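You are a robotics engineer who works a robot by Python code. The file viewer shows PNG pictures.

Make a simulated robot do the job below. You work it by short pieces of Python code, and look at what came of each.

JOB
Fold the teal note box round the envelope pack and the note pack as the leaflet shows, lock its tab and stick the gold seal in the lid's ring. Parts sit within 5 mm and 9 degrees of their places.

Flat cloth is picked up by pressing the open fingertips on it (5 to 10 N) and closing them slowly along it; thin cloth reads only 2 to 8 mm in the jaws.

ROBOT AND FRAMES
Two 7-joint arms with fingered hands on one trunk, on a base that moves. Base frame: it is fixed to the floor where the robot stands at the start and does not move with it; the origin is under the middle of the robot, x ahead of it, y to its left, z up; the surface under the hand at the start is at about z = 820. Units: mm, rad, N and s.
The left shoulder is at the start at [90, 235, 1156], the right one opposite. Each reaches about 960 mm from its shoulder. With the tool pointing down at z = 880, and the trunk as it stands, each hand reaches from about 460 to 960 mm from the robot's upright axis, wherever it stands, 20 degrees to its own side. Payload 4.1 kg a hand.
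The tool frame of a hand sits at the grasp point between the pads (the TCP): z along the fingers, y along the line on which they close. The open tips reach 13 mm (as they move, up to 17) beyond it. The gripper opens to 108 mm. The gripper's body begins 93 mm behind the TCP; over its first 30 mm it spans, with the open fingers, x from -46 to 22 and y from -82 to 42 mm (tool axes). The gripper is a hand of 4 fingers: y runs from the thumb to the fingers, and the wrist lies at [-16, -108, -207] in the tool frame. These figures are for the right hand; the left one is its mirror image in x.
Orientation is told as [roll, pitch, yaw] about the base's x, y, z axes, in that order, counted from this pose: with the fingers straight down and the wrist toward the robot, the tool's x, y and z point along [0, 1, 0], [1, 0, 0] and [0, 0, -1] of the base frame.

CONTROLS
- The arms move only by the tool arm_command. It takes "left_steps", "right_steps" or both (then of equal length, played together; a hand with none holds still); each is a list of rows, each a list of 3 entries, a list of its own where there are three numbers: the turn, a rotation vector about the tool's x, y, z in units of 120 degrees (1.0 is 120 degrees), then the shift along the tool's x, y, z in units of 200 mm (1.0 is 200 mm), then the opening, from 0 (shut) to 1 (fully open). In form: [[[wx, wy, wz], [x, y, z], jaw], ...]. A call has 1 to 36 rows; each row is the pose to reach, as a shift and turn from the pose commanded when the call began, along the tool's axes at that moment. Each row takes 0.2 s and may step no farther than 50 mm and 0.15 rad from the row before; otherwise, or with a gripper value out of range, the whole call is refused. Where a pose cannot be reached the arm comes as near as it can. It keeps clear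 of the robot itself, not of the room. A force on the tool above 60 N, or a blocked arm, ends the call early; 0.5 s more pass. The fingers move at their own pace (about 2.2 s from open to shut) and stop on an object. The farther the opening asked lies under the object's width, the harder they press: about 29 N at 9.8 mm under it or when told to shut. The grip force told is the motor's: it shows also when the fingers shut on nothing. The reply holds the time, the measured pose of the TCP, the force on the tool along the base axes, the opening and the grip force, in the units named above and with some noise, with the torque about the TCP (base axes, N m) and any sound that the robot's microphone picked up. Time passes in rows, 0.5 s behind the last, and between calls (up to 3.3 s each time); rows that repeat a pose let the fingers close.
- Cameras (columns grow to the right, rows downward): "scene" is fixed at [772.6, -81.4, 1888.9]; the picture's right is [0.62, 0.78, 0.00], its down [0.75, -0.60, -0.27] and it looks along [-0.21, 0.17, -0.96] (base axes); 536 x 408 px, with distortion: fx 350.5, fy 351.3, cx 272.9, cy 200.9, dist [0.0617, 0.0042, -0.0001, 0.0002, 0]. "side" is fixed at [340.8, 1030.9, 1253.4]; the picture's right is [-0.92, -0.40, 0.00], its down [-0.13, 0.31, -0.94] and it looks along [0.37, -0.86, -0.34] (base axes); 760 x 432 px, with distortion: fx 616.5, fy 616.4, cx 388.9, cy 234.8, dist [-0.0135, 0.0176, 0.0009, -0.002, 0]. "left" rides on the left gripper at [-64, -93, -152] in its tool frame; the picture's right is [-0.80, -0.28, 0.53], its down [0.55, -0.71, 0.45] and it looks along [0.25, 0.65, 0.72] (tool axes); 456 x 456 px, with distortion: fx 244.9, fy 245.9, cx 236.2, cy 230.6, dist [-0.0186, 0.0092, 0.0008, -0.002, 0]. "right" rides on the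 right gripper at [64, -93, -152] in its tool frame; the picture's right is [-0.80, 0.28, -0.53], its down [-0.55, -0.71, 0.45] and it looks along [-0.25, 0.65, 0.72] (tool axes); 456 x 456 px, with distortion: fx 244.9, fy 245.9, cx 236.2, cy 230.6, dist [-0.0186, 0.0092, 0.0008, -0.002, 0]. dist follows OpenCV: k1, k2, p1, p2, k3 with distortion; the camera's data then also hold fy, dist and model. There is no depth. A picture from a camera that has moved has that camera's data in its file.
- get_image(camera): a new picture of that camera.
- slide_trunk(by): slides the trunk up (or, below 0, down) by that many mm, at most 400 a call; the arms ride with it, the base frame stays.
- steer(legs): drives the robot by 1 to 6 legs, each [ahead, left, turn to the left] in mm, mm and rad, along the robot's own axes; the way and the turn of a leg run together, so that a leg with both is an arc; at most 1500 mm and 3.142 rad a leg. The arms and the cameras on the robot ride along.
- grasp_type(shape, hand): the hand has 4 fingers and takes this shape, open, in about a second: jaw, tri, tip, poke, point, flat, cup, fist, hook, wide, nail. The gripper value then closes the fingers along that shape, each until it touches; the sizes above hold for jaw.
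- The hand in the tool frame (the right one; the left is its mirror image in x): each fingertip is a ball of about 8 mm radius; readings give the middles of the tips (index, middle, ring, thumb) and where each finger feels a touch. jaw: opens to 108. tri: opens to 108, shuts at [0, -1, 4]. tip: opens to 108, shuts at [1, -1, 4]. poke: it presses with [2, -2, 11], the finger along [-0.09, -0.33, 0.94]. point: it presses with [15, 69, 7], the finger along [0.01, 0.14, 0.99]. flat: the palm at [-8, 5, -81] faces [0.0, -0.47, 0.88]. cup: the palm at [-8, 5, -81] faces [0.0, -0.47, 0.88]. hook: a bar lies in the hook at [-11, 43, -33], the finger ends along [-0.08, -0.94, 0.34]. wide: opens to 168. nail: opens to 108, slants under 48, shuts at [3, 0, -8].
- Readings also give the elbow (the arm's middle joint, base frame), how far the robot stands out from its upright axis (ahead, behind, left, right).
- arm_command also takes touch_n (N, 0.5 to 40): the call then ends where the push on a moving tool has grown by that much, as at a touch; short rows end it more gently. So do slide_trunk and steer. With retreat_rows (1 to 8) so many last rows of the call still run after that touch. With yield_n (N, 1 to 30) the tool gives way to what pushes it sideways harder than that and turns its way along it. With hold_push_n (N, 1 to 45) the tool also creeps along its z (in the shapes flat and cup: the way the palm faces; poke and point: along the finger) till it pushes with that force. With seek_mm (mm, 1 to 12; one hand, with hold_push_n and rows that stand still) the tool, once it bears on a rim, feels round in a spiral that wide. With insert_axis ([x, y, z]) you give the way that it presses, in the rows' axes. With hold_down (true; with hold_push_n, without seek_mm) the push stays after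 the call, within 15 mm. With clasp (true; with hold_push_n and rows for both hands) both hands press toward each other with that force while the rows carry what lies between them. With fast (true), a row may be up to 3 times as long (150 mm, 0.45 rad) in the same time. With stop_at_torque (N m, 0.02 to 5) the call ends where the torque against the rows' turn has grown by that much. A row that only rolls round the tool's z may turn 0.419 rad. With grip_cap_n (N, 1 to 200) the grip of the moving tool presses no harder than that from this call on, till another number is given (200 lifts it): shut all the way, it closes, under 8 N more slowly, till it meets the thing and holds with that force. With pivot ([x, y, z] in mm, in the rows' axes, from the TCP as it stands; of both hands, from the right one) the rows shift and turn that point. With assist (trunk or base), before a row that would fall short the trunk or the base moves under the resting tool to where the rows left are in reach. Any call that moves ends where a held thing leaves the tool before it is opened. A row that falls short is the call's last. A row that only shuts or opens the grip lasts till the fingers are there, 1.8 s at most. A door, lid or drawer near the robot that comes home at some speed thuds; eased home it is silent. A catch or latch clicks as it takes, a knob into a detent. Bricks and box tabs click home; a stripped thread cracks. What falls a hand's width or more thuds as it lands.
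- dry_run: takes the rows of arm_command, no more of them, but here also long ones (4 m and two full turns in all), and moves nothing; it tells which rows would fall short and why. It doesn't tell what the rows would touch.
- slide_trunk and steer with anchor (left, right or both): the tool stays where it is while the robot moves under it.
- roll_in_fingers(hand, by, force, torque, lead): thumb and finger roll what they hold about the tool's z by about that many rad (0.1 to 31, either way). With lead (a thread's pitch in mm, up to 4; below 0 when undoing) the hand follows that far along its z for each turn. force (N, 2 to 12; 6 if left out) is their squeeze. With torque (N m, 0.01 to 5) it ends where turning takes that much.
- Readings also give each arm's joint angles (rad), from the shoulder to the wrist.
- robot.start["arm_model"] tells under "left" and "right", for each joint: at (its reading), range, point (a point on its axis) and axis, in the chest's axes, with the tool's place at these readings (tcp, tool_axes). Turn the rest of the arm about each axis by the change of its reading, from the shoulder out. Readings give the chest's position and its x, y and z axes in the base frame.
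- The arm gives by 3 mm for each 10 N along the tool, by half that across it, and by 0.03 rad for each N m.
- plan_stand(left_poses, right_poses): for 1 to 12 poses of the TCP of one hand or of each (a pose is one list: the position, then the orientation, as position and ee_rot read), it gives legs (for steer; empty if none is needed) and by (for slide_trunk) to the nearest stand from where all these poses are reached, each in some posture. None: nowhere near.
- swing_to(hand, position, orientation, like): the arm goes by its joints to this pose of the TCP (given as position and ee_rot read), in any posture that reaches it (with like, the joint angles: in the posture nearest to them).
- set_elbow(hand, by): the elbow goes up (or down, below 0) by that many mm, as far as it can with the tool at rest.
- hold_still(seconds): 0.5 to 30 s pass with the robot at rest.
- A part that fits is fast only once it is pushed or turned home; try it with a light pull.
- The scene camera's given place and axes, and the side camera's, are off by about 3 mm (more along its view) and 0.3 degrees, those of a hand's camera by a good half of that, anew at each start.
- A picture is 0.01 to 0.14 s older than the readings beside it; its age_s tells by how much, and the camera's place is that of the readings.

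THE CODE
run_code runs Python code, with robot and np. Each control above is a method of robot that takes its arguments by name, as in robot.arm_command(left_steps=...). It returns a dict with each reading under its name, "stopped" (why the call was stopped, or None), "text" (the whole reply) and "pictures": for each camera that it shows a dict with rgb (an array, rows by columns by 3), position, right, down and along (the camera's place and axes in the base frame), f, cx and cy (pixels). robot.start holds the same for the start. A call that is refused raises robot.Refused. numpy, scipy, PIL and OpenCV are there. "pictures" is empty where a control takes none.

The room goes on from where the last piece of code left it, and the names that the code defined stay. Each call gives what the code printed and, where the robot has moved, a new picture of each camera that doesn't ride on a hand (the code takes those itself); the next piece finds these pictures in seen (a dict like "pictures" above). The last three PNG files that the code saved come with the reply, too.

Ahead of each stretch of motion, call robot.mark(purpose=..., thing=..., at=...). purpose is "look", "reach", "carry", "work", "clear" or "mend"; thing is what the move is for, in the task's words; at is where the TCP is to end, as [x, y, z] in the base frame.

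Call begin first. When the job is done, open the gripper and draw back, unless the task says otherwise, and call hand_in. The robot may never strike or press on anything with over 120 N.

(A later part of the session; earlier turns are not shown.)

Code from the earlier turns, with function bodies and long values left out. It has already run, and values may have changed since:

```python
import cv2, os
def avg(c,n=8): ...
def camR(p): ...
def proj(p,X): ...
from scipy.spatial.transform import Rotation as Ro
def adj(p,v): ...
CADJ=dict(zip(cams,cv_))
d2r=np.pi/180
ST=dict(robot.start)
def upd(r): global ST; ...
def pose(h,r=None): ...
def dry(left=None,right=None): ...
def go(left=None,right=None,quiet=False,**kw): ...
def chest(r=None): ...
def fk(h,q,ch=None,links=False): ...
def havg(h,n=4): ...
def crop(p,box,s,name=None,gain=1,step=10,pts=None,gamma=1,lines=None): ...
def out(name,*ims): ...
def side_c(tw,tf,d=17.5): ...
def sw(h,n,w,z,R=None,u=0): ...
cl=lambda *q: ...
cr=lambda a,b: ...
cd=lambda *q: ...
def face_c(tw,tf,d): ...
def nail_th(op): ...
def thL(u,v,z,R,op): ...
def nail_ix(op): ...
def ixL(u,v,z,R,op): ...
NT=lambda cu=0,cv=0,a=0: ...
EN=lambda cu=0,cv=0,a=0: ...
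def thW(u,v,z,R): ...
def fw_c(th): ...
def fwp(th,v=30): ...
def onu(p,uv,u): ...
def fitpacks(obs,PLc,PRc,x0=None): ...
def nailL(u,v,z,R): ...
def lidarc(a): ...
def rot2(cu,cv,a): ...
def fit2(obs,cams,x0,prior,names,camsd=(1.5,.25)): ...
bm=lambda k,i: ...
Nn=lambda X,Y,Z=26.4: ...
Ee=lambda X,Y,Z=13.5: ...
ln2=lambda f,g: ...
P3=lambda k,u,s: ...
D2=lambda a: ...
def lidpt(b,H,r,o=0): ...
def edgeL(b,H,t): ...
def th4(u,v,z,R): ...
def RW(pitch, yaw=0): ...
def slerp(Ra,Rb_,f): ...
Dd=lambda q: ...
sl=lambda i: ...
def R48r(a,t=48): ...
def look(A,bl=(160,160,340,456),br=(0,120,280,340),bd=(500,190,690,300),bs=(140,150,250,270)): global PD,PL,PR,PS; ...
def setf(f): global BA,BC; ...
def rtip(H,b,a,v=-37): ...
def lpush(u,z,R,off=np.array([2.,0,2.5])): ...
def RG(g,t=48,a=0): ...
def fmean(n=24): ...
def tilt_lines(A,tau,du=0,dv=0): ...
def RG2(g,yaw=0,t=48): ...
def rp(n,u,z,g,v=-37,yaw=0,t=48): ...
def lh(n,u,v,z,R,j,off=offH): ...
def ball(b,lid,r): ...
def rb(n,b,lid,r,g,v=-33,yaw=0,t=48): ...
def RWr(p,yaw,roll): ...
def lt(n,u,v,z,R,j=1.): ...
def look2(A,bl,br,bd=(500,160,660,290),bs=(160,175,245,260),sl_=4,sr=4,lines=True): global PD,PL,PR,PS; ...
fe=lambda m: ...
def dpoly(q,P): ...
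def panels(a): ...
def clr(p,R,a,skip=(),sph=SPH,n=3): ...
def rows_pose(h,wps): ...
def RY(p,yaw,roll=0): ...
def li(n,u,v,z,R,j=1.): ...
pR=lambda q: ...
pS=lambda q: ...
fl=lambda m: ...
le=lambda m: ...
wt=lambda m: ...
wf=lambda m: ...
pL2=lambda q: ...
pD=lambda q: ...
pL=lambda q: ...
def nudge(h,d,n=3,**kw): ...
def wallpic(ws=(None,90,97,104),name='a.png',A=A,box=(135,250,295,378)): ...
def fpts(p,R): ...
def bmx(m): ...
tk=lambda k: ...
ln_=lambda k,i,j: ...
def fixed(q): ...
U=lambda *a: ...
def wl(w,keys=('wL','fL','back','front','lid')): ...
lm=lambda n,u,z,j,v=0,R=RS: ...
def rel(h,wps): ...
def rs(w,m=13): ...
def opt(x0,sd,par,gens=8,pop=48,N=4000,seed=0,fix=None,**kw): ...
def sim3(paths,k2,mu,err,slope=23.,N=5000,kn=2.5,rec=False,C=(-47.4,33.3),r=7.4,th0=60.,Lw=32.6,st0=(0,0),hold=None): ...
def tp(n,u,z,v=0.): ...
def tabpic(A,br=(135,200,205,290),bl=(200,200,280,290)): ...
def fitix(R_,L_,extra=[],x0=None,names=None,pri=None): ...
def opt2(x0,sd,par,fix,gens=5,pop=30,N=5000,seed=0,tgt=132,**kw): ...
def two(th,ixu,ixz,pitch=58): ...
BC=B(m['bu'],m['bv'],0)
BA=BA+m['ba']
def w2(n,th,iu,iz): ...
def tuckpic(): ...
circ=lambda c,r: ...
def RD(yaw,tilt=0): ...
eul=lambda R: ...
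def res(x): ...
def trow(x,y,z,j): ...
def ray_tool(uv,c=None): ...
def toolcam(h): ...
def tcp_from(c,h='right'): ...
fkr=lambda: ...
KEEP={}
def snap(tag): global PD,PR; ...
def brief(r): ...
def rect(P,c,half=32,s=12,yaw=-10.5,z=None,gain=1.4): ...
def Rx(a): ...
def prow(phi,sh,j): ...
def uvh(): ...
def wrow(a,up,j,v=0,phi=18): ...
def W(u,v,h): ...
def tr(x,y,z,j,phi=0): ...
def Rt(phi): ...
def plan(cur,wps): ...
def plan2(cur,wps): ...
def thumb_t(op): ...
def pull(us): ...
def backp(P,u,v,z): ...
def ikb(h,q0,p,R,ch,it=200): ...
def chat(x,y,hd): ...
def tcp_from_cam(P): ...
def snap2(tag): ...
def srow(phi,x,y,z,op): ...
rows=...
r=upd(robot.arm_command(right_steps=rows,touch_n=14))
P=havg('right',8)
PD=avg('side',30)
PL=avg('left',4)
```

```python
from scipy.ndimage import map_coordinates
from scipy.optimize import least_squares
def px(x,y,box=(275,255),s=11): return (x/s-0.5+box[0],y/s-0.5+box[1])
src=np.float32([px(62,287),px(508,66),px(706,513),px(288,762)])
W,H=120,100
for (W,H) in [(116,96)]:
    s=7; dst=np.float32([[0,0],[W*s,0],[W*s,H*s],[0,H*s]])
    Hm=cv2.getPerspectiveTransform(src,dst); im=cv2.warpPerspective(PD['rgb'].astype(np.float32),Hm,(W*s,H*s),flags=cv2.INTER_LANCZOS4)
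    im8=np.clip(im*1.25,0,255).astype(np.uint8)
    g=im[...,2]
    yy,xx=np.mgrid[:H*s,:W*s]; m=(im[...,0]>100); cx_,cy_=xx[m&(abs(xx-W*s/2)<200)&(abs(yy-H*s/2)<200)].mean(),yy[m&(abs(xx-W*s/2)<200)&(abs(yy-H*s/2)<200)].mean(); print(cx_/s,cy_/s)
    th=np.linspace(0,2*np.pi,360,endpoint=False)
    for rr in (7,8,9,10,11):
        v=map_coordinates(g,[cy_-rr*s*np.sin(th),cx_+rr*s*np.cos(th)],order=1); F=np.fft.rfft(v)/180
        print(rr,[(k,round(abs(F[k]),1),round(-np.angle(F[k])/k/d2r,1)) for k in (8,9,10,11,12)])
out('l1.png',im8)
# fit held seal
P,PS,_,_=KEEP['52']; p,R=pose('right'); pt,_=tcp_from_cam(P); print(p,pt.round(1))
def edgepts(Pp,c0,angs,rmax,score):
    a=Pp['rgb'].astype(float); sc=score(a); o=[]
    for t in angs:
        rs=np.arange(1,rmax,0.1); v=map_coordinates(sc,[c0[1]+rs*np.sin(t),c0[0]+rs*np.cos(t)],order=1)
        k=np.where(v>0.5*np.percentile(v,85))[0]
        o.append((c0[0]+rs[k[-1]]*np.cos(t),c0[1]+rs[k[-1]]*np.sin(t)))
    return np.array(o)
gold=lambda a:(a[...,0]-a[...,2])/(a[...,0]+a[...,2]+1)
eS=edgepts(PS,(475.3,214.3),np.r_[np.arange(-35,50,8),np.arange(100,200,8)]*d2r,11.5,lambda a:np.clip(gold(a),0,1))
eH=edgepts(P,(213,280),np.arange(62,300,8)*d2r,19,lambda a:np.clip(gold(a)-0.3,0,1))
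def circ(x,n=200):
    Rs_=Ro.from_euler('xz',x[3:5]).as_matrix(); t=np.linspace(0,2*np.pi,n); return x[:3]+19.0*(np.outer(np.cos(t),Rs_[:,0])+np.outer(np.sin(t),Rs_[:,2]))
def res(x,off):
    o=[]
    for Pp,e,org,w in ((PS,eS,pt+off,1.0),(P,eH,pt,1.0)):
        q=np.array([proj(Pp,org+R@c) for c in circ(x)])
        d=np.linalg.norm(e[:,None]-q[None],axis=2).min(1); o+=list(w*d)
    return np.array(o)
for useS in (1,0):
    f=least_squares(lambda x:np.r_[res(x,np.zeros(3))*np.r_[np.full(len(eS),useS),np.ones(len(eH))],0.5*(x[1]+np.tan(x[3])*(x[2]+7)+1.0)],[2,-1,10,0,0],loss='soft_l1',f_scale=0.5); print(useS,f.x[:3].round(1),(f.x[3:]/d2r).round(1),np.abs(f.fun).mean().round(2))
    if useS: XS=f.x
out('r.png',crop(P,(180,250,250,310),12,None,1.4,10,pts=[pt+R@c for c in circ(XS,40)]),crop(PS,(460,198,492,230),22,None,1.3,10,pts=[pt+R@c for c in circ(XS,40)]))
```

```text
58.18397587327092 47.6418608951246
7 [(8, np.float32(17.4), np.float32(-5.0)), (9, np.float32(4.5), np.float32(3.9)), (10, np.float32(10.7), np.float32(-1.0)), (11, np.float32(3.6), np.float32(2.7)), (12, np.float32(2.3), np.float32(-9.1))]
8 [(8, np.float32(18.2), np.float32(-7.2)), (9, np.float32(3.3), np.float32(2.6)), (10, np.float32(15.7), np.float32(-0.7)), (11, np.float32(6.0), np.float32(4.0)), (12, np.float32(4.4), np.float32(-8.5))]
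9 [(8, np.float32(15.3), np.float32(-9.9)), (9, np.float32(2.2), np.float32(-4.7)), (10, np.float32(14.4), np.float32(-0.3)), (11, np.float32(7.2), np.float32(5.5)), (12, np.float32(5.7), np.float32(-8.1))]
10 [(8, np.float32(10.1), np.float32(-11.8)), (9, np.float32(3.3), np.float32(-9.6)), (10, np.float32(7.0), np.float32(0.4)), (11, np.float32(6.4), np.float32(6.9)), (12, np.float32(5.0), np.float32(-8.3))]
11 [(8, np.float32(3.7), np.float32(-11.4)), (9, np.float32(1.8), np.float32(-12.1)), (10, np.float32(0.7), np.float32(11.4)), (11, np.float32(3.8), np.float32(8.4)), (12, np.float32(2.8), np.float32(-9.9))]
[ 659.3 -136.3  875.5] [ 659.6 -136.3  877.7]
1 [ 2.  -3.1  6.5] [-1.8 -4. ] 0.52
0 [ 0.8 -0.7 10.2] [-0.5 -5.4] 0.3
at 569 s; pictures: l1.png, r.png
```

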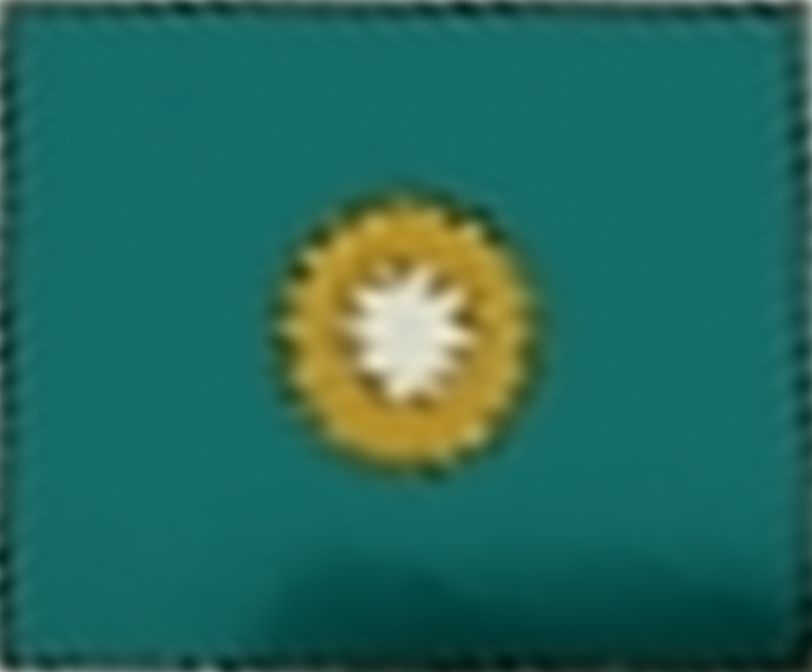

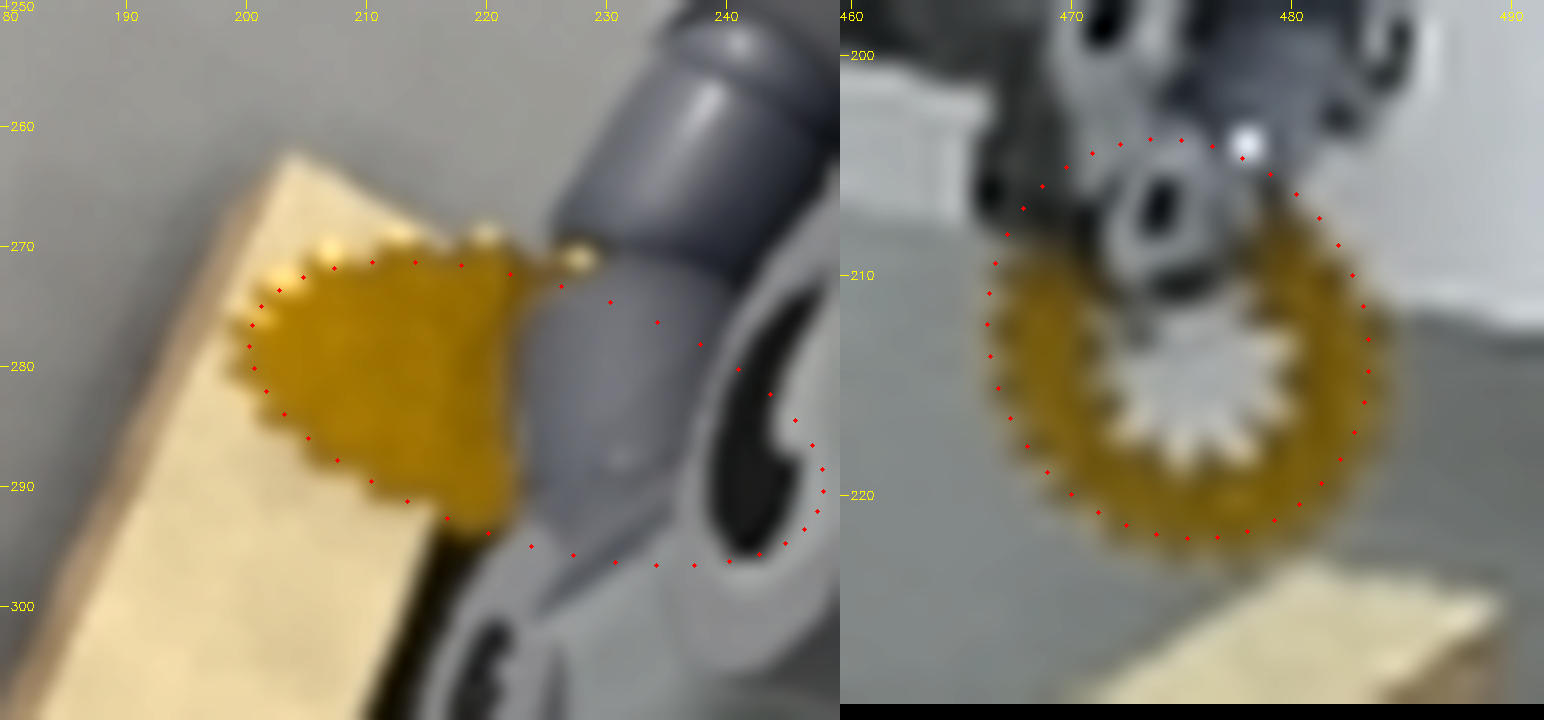

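```python
P=havg('right',16); PS=adj(avg('side',16),CADJ['side']); pt,_=tcp_from_cam(P); p,R=pose('right')
def planeimg(Pp,c,ex,ez,half=24,s=14,gain=1.4):
    n=int(2*half*s); g=(np.arange(n)+.5)/s-half; X,Z=np.meshgrid(g,g)
    pts=c[None,None]+X[...,None]*ex+Z[...,None]*ez
    q=(pts.reshape(-1,3)-Pp['position'])@camR(Pp).T
    uv,_=cv2.projectPoints(q,np.zeros(3),np.zeros(3),np.array([[Pp['f'],0,Pp['cx']],[0,Pp.get('fy',Pp['f']),Pp['cy']],[0,0,1.]]),np.array(Pp.get('dist',[0]*5),float))
    uv=uv.reshape(n,n,2).astype(np.float32); im=cv2.remap(Pp['rgb'].astype(np.float32),uv[...,0],uv[...,1],cv2.INTER_LANCZOS4)
    return im
def deco(im,s=14,gain=1.4,rs=(19.3,)):
    a=np.clip(im*gain,0,255).astype(np.uint8).copy(); n=a.shape[0]//2
    for r_ in rs: cv2.circle(a,(n,n),int(r_*s),(255,0,0),1)
    for k in range(20): cv2.line(a,(int(n+18*s*np.sin(k*18*d2r)),int(n+18*s*np.cos(k*18*d2r))),(int(n+22*s*np.sin(k*18*d2r)),int(n+22*s*np.cos(k*18*d2r))),(0,0,255),1)
    return a
ims=[]
for yw,c in ((-5.4,[0.8,-0.7,10.2]),):
    Rs_=R@Ro.from_euler('xz',[-0.5*d2r,yw*d2r]).as_matrix()
    ims.append(deco(planeimg(P,pt+R@np.array(c),Rs_[:,0],Rs_[:,2])))
    im=planeimg(PS,pt+R@np.array([2.8,-0.7,8.3]),Rs_[:,0],Rs_[:,2]); ims.append(deco(im))
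out('r.png',*ims)
th=np.linspace(0,2*np.pi,360,endpoint=False); n=im.shape[0]/2
for rr in (8,9,10):
    v=map_coordinates(im[...,2],[n+rr*14*np.cos(th),n+rr*14*np.sin(th)],order=1); w=(np.cos(th)>-0.3); v=(v-v[w].mean())*w; F=np.fft.rfft(v)/180; print(rr,round(abs(F[10]),1),round(-np.angle(F[10])/10/d2r,1))
print(BC,BA)
Pc=adj(avg('scene',10),CADJ['scene'])
out('r2.png',rect(Pc,np.array([452.4,-62.6,855.3]),half=65,s=6,yaw=-24.6),rect(PS,np.array([452.4,-62.6,855.3]),half=65,s=6,yaw=-24.6))
```

```text
8 4.2 4.1
9 5.4 4.2
10 5.1 4.2
[452.36 -62.58 821.3 ] -24.63463082663413
at 569 s; pictures: r.png, r2.png
```

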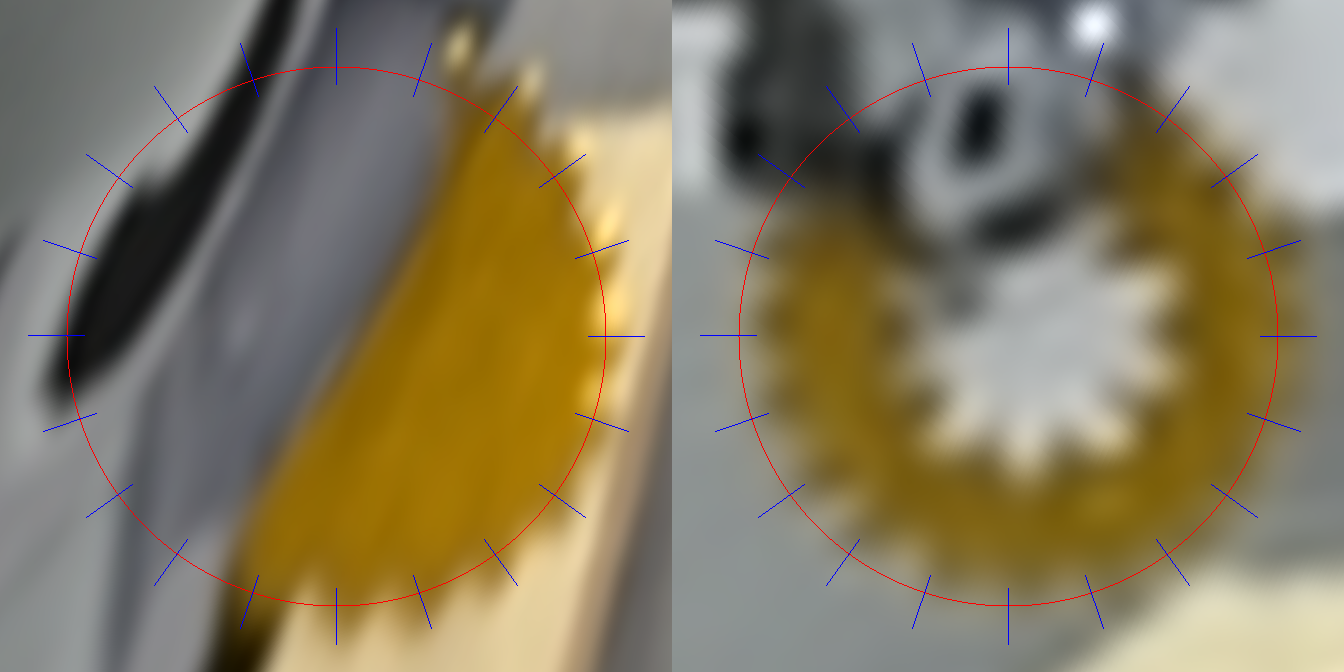

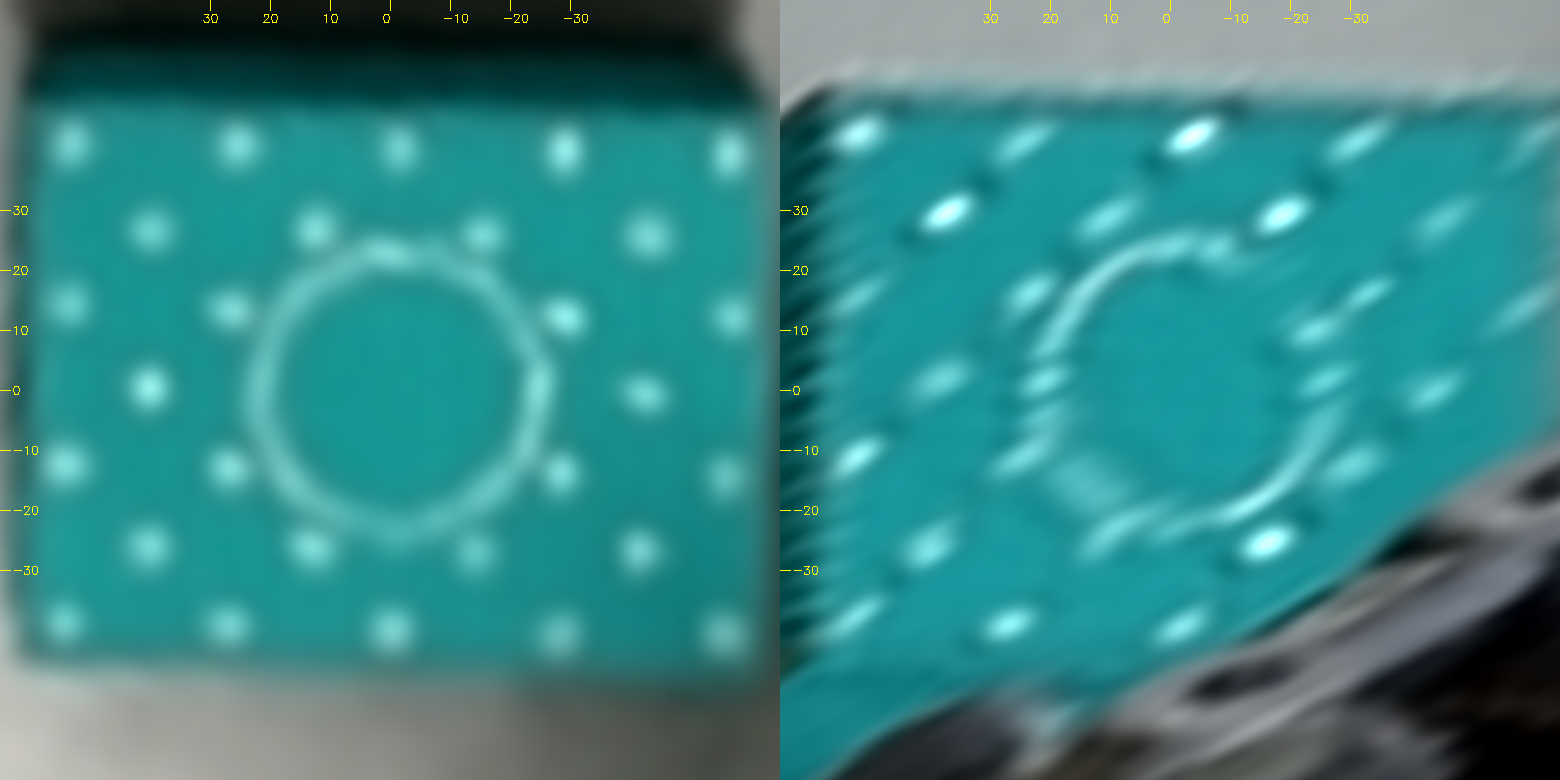

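```python
AY=65.0; EV=np.array([np.cos(AY*d2r),np.sin(AY*d2r),0]); EU=np.array([np.sin(AY*d2r),-np.cos(AY*d2r),0]); EZ=np.array([0,0,1.])
RC=np.array([452.36,-62.58,855.3])-0.4*EU-0.8*EV
HB=np.array([1.5,-1.3,1.7]); DY=-6.0
def Rlay(phi,dy=None): return Ro.from_rotvec(EU*phi*d2r).as_matrix()@RD(AY+(DY if dy is None else dy),0)
def play(s,h,phi,u=0): 
    R_=Rlay(phi); return RC+s*EV+u*EU+h*EZ-R_@HB,R_
print(Rlay(28)[:,2]@EV)
p,R=pose('right'); p1,R1=play(7.4,23.4+12,28)
wp=[(4,p+[-25,8,30],RD(77,2),0),(6,p1+[60,-22,30],Rlay(18,0),0),(6,p1,R1,0)]
print(p1); dry(right=wp)
q=np.array(ST['right_joint angles'])
for n,pp,RR,j in wp:
    q,e=ikb('right',q,pp,RR,chest()); L=fk('right',q,None,True)[2]; print(q.round(2),round(e,4),L[3].round(0),L[5].round(0))
```

```text
0.46947156278589075
[456.35 -56.93 892.73]
{'right_steps': (16, array([26.02,  0.07]))}
every row is in reach
right fingertips at the last pose, as now bent (base frame): [[452.0, -55.0, 904.0], [449.0, -90.0, 949.0], [462.0, -104.0, 953.0], [448.0, -64.0, 898.0]]
[ 1.07  1.14 -1.01  1.79  1.72 -0.93 -0.39] 0.0 [ 374. -480. 1125.] [ 624. -244. 1109.]
[ 0.8   1.3  -1.01  2.33  0.93 -0.56  0.47] 0.0001 [ 307. -543. 1103.] [ 461. -237. 1086.]
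[ 0.43  1.17 -0.9   2.43  0.34 -0.54  0.8 ] 0.0 [ 253. -550. 1008.] [ 379. -235. 1024.]
at 569 s; pictures: scene, side
```

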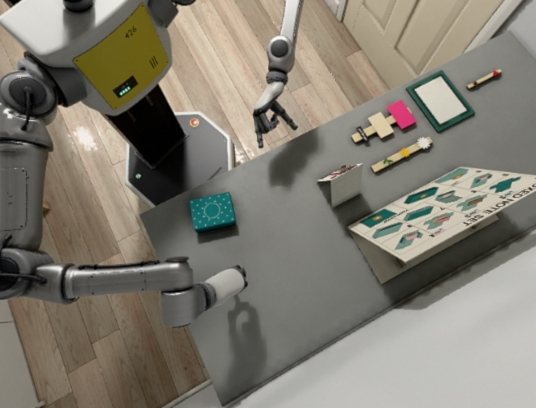

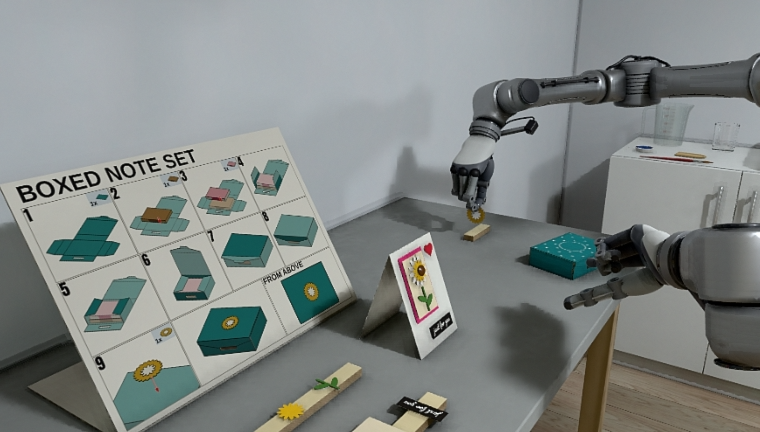

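```python
q2,e=ikb('right',q,*play(-6.6,1,12),chest()); print(q2.round(2),e)
robot.mark(purpose='carry',thing='gold seal',at=[float(v) for v in p1.round(1)])
r=go(right=wp,quiet=True); brief(r); print(r['right_position'],r['right_ee_rot'],r['right_joint angles'],r['right_elbow']); print([l for l in r['text'].split('\n') if 'leant' in l or 'short' in l])
def look(tag):
    global P,PS,PL
    P=havg('right',10); PS=adj(avg('side',10),CADJ['side']); PL=havg('left',6); KEEP[tag]=(P,PS,fkr(),ST['right_fingertips'])
    ring=[RC+23*(np.cos(t)*EU+np.sin(t)*EV) for t in np.linspace(0,2*np.pi,25)]
    out('a_%s.png'%tag,rect(P,RC,half=48,s=9,yaw=AY-90),crop(P,(160,225,280,345),7,None,1.4,10))
    u,v=proj(PL,RC+[0,0,12]); u,v=int(u),int(v)
    out('b_%s.png'%tag,crop(PS,(545,200,605,260),13,None,1.3,10),np.rot90(crop(PL,(u-28,v-28,u+28,v+28),14,None,1.3,0),-1))
look('53')
```

```text
[ 0.66  1.19 -1.09  2.45  0.54 -0.77  0.77] 4.8257924360645385e-06
572.9 fk [452.  -55.9 897.4] F [0.5, -0.2, -0.6] None op 0.1 g 29.5 tips [3.7, 4.1, -8.1] [2.0, -6.4, -8.8] touch [[0.9, -0.1, -4.8], None, None, [-0.4, -0.2, -6.5]] | None
[456.2, -56.1, 893.3] [0.056, -0.483, 1.019] [0.356, 1.1, -0.792, 2.463, 0.438, -0.628, 0.667] [241.9, -542.2, 978.7]
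[]
at 573 s; pictures: scene, side, a_53.png, b_53.png
```

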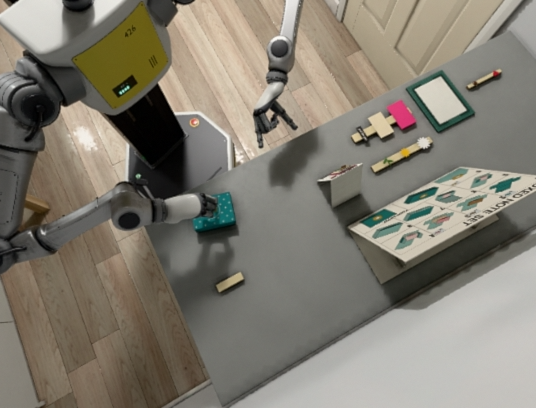

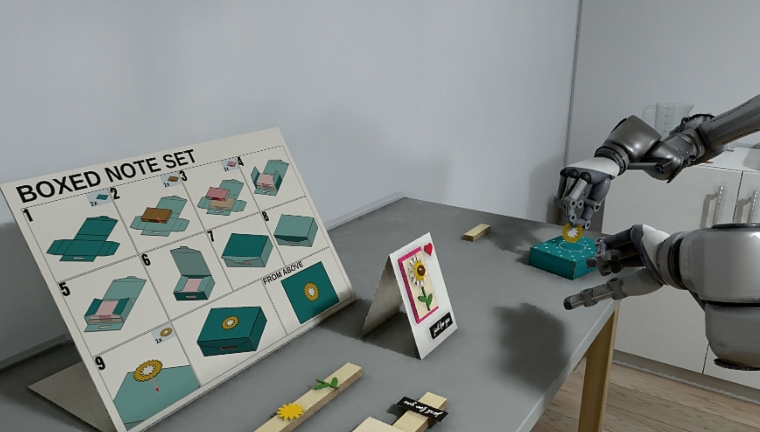

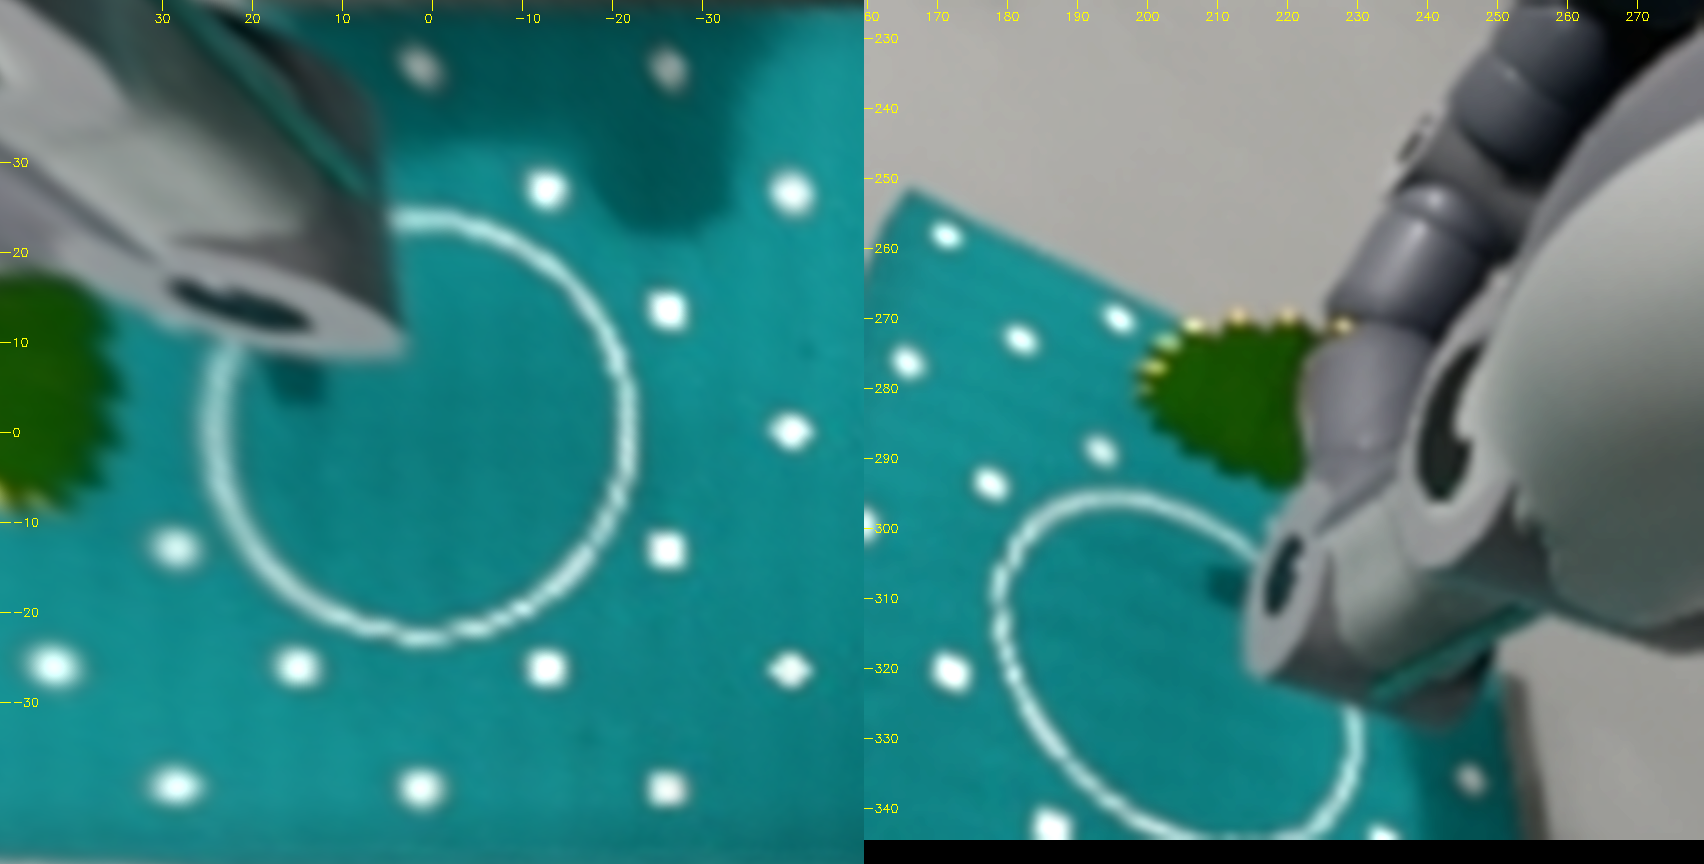

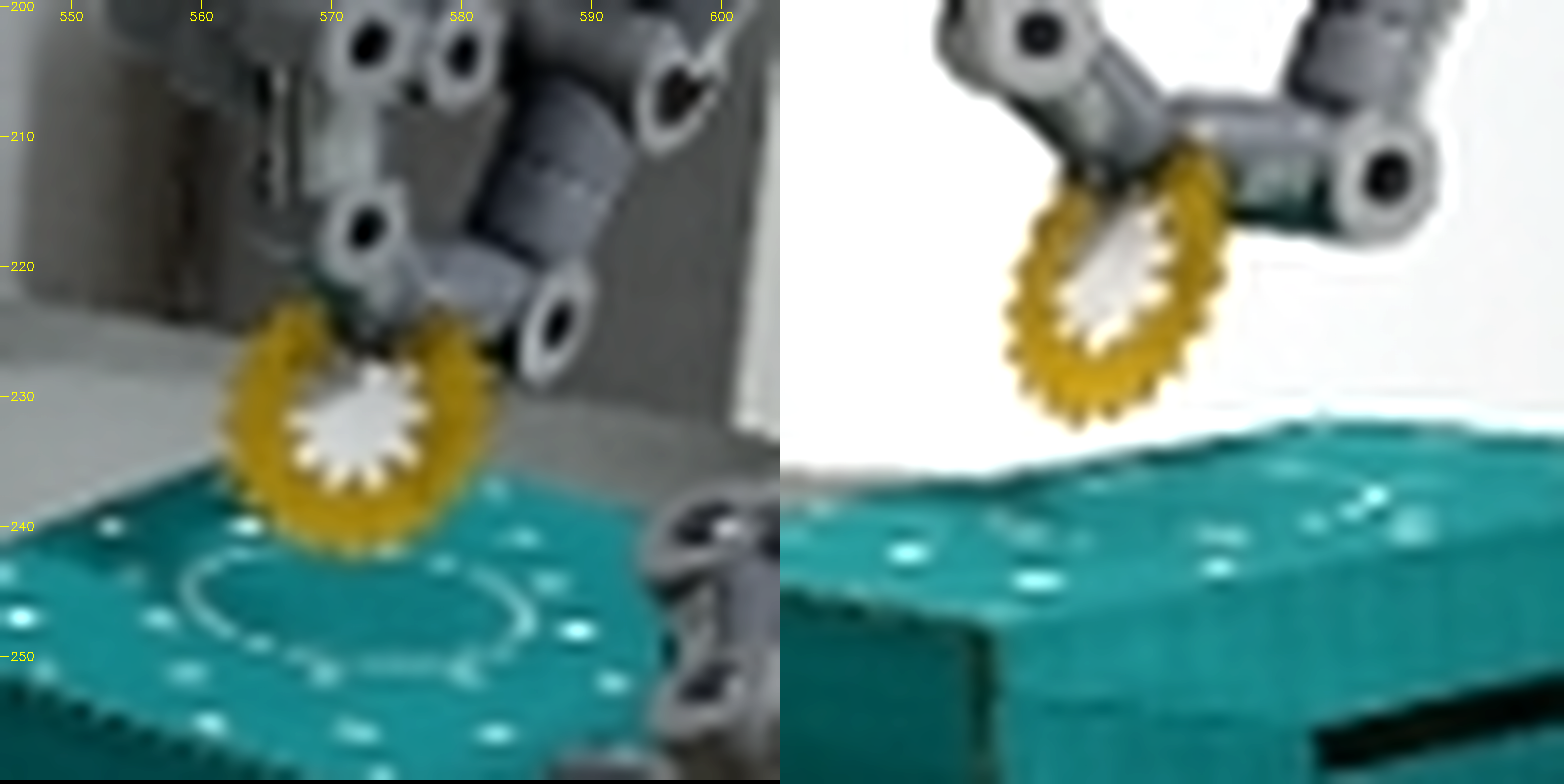

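```python
def projN(Pp,pts,dp=np.zeros(3),dr=np.zeros(3)):
    Rc=camR(Pp)@Ro.from_rotvec(dr).as_matrix(); q=(np.atleast_2d(pts)-Pp['position']-dp)@Rc.T
    uv,_=cv2.projectPoints(q.astype(float),np.zeros(3),np.zeros(3),np.array([[Pp['f'],0,Pp['cx']],[0,Pp.get('fy',Pp['f']),Pp['cy']],[0,0,1.]]),np.array(Pp.get('dist',[0]*5),float)); return uv[:,0]
DU,DV=13.2,13.72
DOTS=np.array([(i*DU,k*DV) for i in range(-3,4) for k in range(-4,5) if (i+k)%2==1 and np.hypot(i*DU,k*DV)>25])
def Lw(u,s,h=0): return RC+np.multiply.outer(u,EU)+np.multiply.outer(s,EV)+np.multiply.outer(h+0*np.asarray(u),EZ)
def find_dots(Pp,rad,shift=(0,0),thr=12):
    a=Pp['rgb'].astype(float)[...,0]; o=[]
    for d,q in zip(DOTS,projN(Pp,Lw(DOTS[:,0],DOTS[:,1]))+shift):
        c=q.copy(); ok=True
        for it in range(3):
            x0,y0=int(round(c[0])),int(round(c[1])); w=a[y0-rad:y0+rad+1,x0-rad:x0+rad+1]
            if w.shape!=(2*rad+1,2*rad+1): ok=False;break
            b=np.r_[w[0],w[-1],w[:,0],w[:,-1]]; bg=np.median(b); w2=np.clip(w-bg-0.3*(w.max()-bg),0,None)
            if w.max()-bg<thr or bg>45: ok=False;break
            yy,xx=np.mgrid[-rad:rad+1,-rad:rad+1]; c=np.array([x0+(w2*xx).sum()/w2.sum(),y0+(w2*yy).sum()/w2.sum()])
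        if ok and np.percentile(b,90)-bg<0.35*(w.max()-bg) and np.linalg.norm(c-q)<rad: o.append((*d,*c))
    return np.array(o)
def fitcam(Pp,D,rotsig=0.3,possig=3):
    def f(x): return np.r_[((projN(Pp,Lw(D[:,0],D[:,1]),x[:3],x[3:]*d2r)-D[:,2:])/0.25).ravel(),x[:3]/possig,x[3:]/rotsig]
    s=least_squares(f,np.zeros(6),loss='soft_l1'); return s.x[:3],s.x[3:]*d2r,np.abs(s.fun[:-6]).mean()*0.25
Dh=find_dots(P,5); Ds=find_dots(PS,2); print(len(Dh),len(Ds))
ch_=fitcam(P,Dh); cs_=fitcam(PS,Ds); print(ch_[0].round(1),(ch_[1]/d2r).round(2),ch_[2],cs_[0].round(1),(cs_[1]/d2r).round(2),cs_[2])
# left camera: align by dots picked by hand in the turned crop
u0,v0=proj(PL,RC+[0,0,12]); u0,v0=int(u0),int(v0)
def lpx(x,y): x-=780; return (u0-28+y/14-0.5, v0-28+(783-x)/14-0.5)
pl=np.array([lpx(907,553),lpx(1040,580),lpx(1219,568),lpx(1376,495)]); ql=projN(PL,Lw(DOTS[:,0],DOTS[:,1]))
for a in pl:
    k=np.argsort(np.linalg.norm(ql-a,axis=1))[:3]; print(a.round(1),[(DOTS[i].round(0).tolist(),(a-ql[i]).round(1).tolist()) for i in k])
def mark(im,box,s,pts,col=(255,0,0)):
    for q in pts: cv2.circle(im,(int((q[0]-box[0]+.5)*s),int((q[1]-box[1]+.5)*s)),2,col,-1)
    return im
bx_=(u0-40,v0-40,u0+30,v0+40)
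corn=Lw(np.array([-47,-47,47,47.]),np.array([-60,60,60,-60.]))
out('r.png',np.rot90(mark(mark(crop(PL,bx_,12,None,1.3,0),bx_,12,ql),bx_,12,projN(PL,corn),(255,255,0)),-1))
```

```text
18 12
[ 0.9 -2.8 -0.8] [-0.5  -0.2  -0.48] 0.10365154869968841 [-0.5 -4.1 -1.1] [-0.02 -0.37 -0.15] 0.20067366823061641
[251.  174.4] [([0.0, 41.0], [-0.1, -0.7]), ([13.0, 27.0], [1.7, 1.5]), ([-13.0, 55.0], [-2.2, -3.2])]
[252.9 164.9] [([-26.0, 41.0], [0.4, -0.8]), ([-13.0, 27.0], [2.4, 1.2]), ([-40.0, 55.0], [-1.9, -2.9])]
[252.1 152.1] [([-40.0, 27.0], [0.1, -1.2]), ([-26.0, 14.0], [2.2, 0.3]), ([13.0, -27.0], [7.4, 4.1])]
[246.9 140.9] [([-26.0, -14.0], [-0.5, 2.2]), ([-40.0, 0.0], [-2.4, 1.3]), ([-13.0, -27.0], [1.2, 3.0])]
at 573 s; pictures: r.png
```

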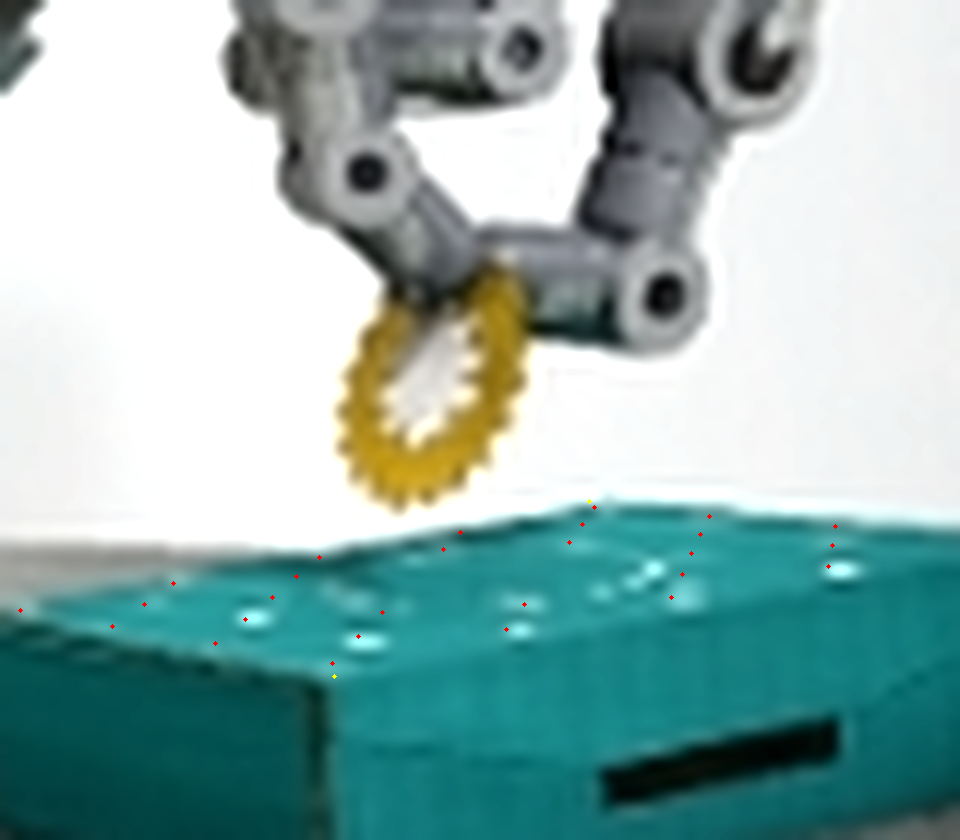

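```python
def edges(Pp,c0,angs,rmax,sc,rmin=1):
    o=[]
    for t in angs:
        rs=np.arange(rmin,rmax,0.1); v=map_coordinates(sc,[c0[1]+rs*np.sin(t),c0[0]+rs*np.cos(t)],order=1)
        out_=v[-5:].mean(); inn=np.percentile(v,90); k=np.where(v>(inn+out_)/2)[0]
        if inn-out_>0.1*np.abs(inn) and len(k) and k[-1]<len(rs)-3: o.append((c0[0]+rs[k[-1]]*np.cos(t),c0[1]+rs[k[-1]]*np.sin(t)))
    return np.array(o)
A=lambda Pp:Pp['rgb'].astype(float)
eH=edges(P,(213,281),np.arange(70,300,6)*d2r,18,np.clip(60-A(P)[...,2],-60,60)+60)
eS=edges(PS,(571.9,232.5),np.arange(-35,215,7)*d2r,13,np.clip(A(PS)[...,0]-A(PS)[...,2],-90,200)+90,6)
cL=lpx(1113,285)
eL=edges(PL,cL,np.arange(-115,125,8)*d2r,13,255-A(PL)[...,2],3)
eL=eL[eL[:,0]<lpx(1100,432)[0]]
def circ2(x,n=240,Rr=19.0):
    Rs_=Ro.from_rotvec(EZ*x[4]*d2r).as_matrix(); ax=Rs_@EU; dn=Rs_@(np.cos(x[3]*d2r)*EV-np.sin(x[3]*d2r)*EZ); t=np.linspace(0,2*np.pi,n)
    return Lw(x[0],x[1],x[2])+Rr*(np.outer(np.sin(t),ax)+np.outer(np.cos(t),dn))
def views(c): return (projN(P,c,ch_[0],ch_[1]),projN(PS,c,cs_[0],cs_[1]),projN(PL,c)+[0.15,-0.9])
def res2(x,w=(1,1,1)):
    return np.concatenate([wi*np.linalg.norm(e[:,None]-q[None],axis=2).min(1) for wi,e,q in zip(w,(eH,eS,eL),views(circ2(x,600,x[5])))])
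for w in [(1,1,1),(1,1,0),(1,0,1),(0,1,1)]:
    f=least_squares(res2,[0,10,30,62,0,19],args=(w,),loss='soft_l1',f_scale=0.4,diff_step=1e-2,x_scale=1.0) 
    f=least_squares(lambda y:res2(y-100,w),f.x+100,loss='soft_l1',f_scale=0.4,diff_step=1e-3); x=f.x-100
    tip=circ2(x,3,19.85)[0]-RC
    print(w,x.round(1),np.abs(f.fun).mean().round(2),'tip u,s,h',np.round([tip@EU,tip@EV,tip[2]],1))
    if w==(1,1,1): XF=x
vs=views(circ2(XF,40,XF[5])); b1,b2,b3=(185,255,245,310),(555,215,590,250),(int(cL[0])-17,int(cL[1])-17,int(cL[0])+17,int(cL[1])+17)
out('r.png',*[mark(mark(crop(Pp,b,s,None,1.3,0),b,s,v),b,s,e,(0,0,255)) for Pp,b,s,v,e in zip((P,PS,PL),(b1,b2,b3),(10,15,15),vs,(eH,eS,eL))])
```

```text
(1, 1, 1) [-2.3  9.3 30.2 66.   3.3 18.6] 0.25 tip u,s,h [-2.8 17.4 12.1]
(1, 1, 0) [-2.4  9.3 30.2 65.9  3.5 18.7] 0.17 tip u,s,h [-2.9 17.4 12. ]
(1, 0, 1) [-2.4  9.6 30.1 66.8  3.4 18.4] 0.2 tip u,s,h [-2.8 17.4 11.8]
(0, 1, 1) [-3.2 10.1 30.4 63.3  3.3 18.5] 0.1 tip u,s,h [-3.7 19.  12.6]
at 573 s; pictures: r.png
```

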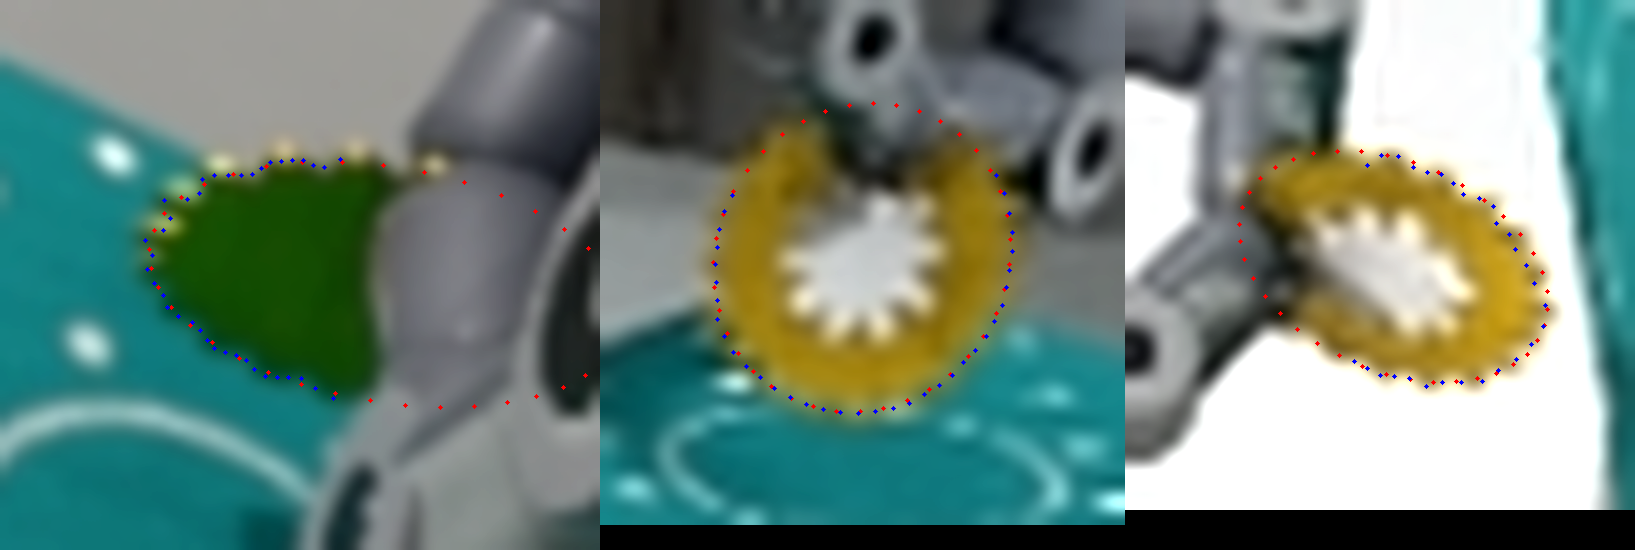

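```python
def laywp(B0,e0,dyaw,wps,j=0):
    p,R=pose('right'); hb=R.T@(Lw(*B0)-p); o=[]
    for n,u,s,h,e in wps:
        Rt_=Ro.from_rotvec(EU*(e0-e)*d2r).as_matrix()@Ro.from_rotvec(EZ*dyaw*d2r).as_matrix()@R
        o.append((n,Lw(u,s,h)-Rt_@hb,Rt_,j))
    return o
wp=laywp((-2.4,6.9,36.2),65.5,-3.3,[(4,0,7.8,27,63.5),(2,0,7.4,23.6,63),(2,0,3.6,20.9,63),(2,0,-0.35,17,64),(3,0,-3.0,13,67.5)])
robot.mark(purpose='carry',thing='gold seal',at=[float(v) for v in wp[-1][1].round(1)])
r=go(right=wp,quiet=True,touch_n=4); brief(r); print(r['right_position'],r['right_ee_rot'],r['right_joint angles'],r['right_elbow']); print([l for l in r['text'].split('\n') if 'leant' in l or 'short' in l or 'sound' in l])
look('54')
```

```text
576.0 fk [449.3 -66.7 873.9] F [-0.5, -0.2, 0.2] None op 0.1 g 28.9 tips [3.7, 4.1, -8.1] [2.0, -6.4, -8.8] touch [[0.8, 0.5, -4.2], None, None, [0.8, -1.1, -5.2]] | None
[453.7, -66.7, 870.4] [0.053, -0.452, 0.957] [0.284, 1.065, -0.782, 2.456, 0.358, -0.675, 0.684] [224.2, -542.7, 961.3]
[]
at 576 s; pictures: scene, side, a_54.png, b_54.png
```

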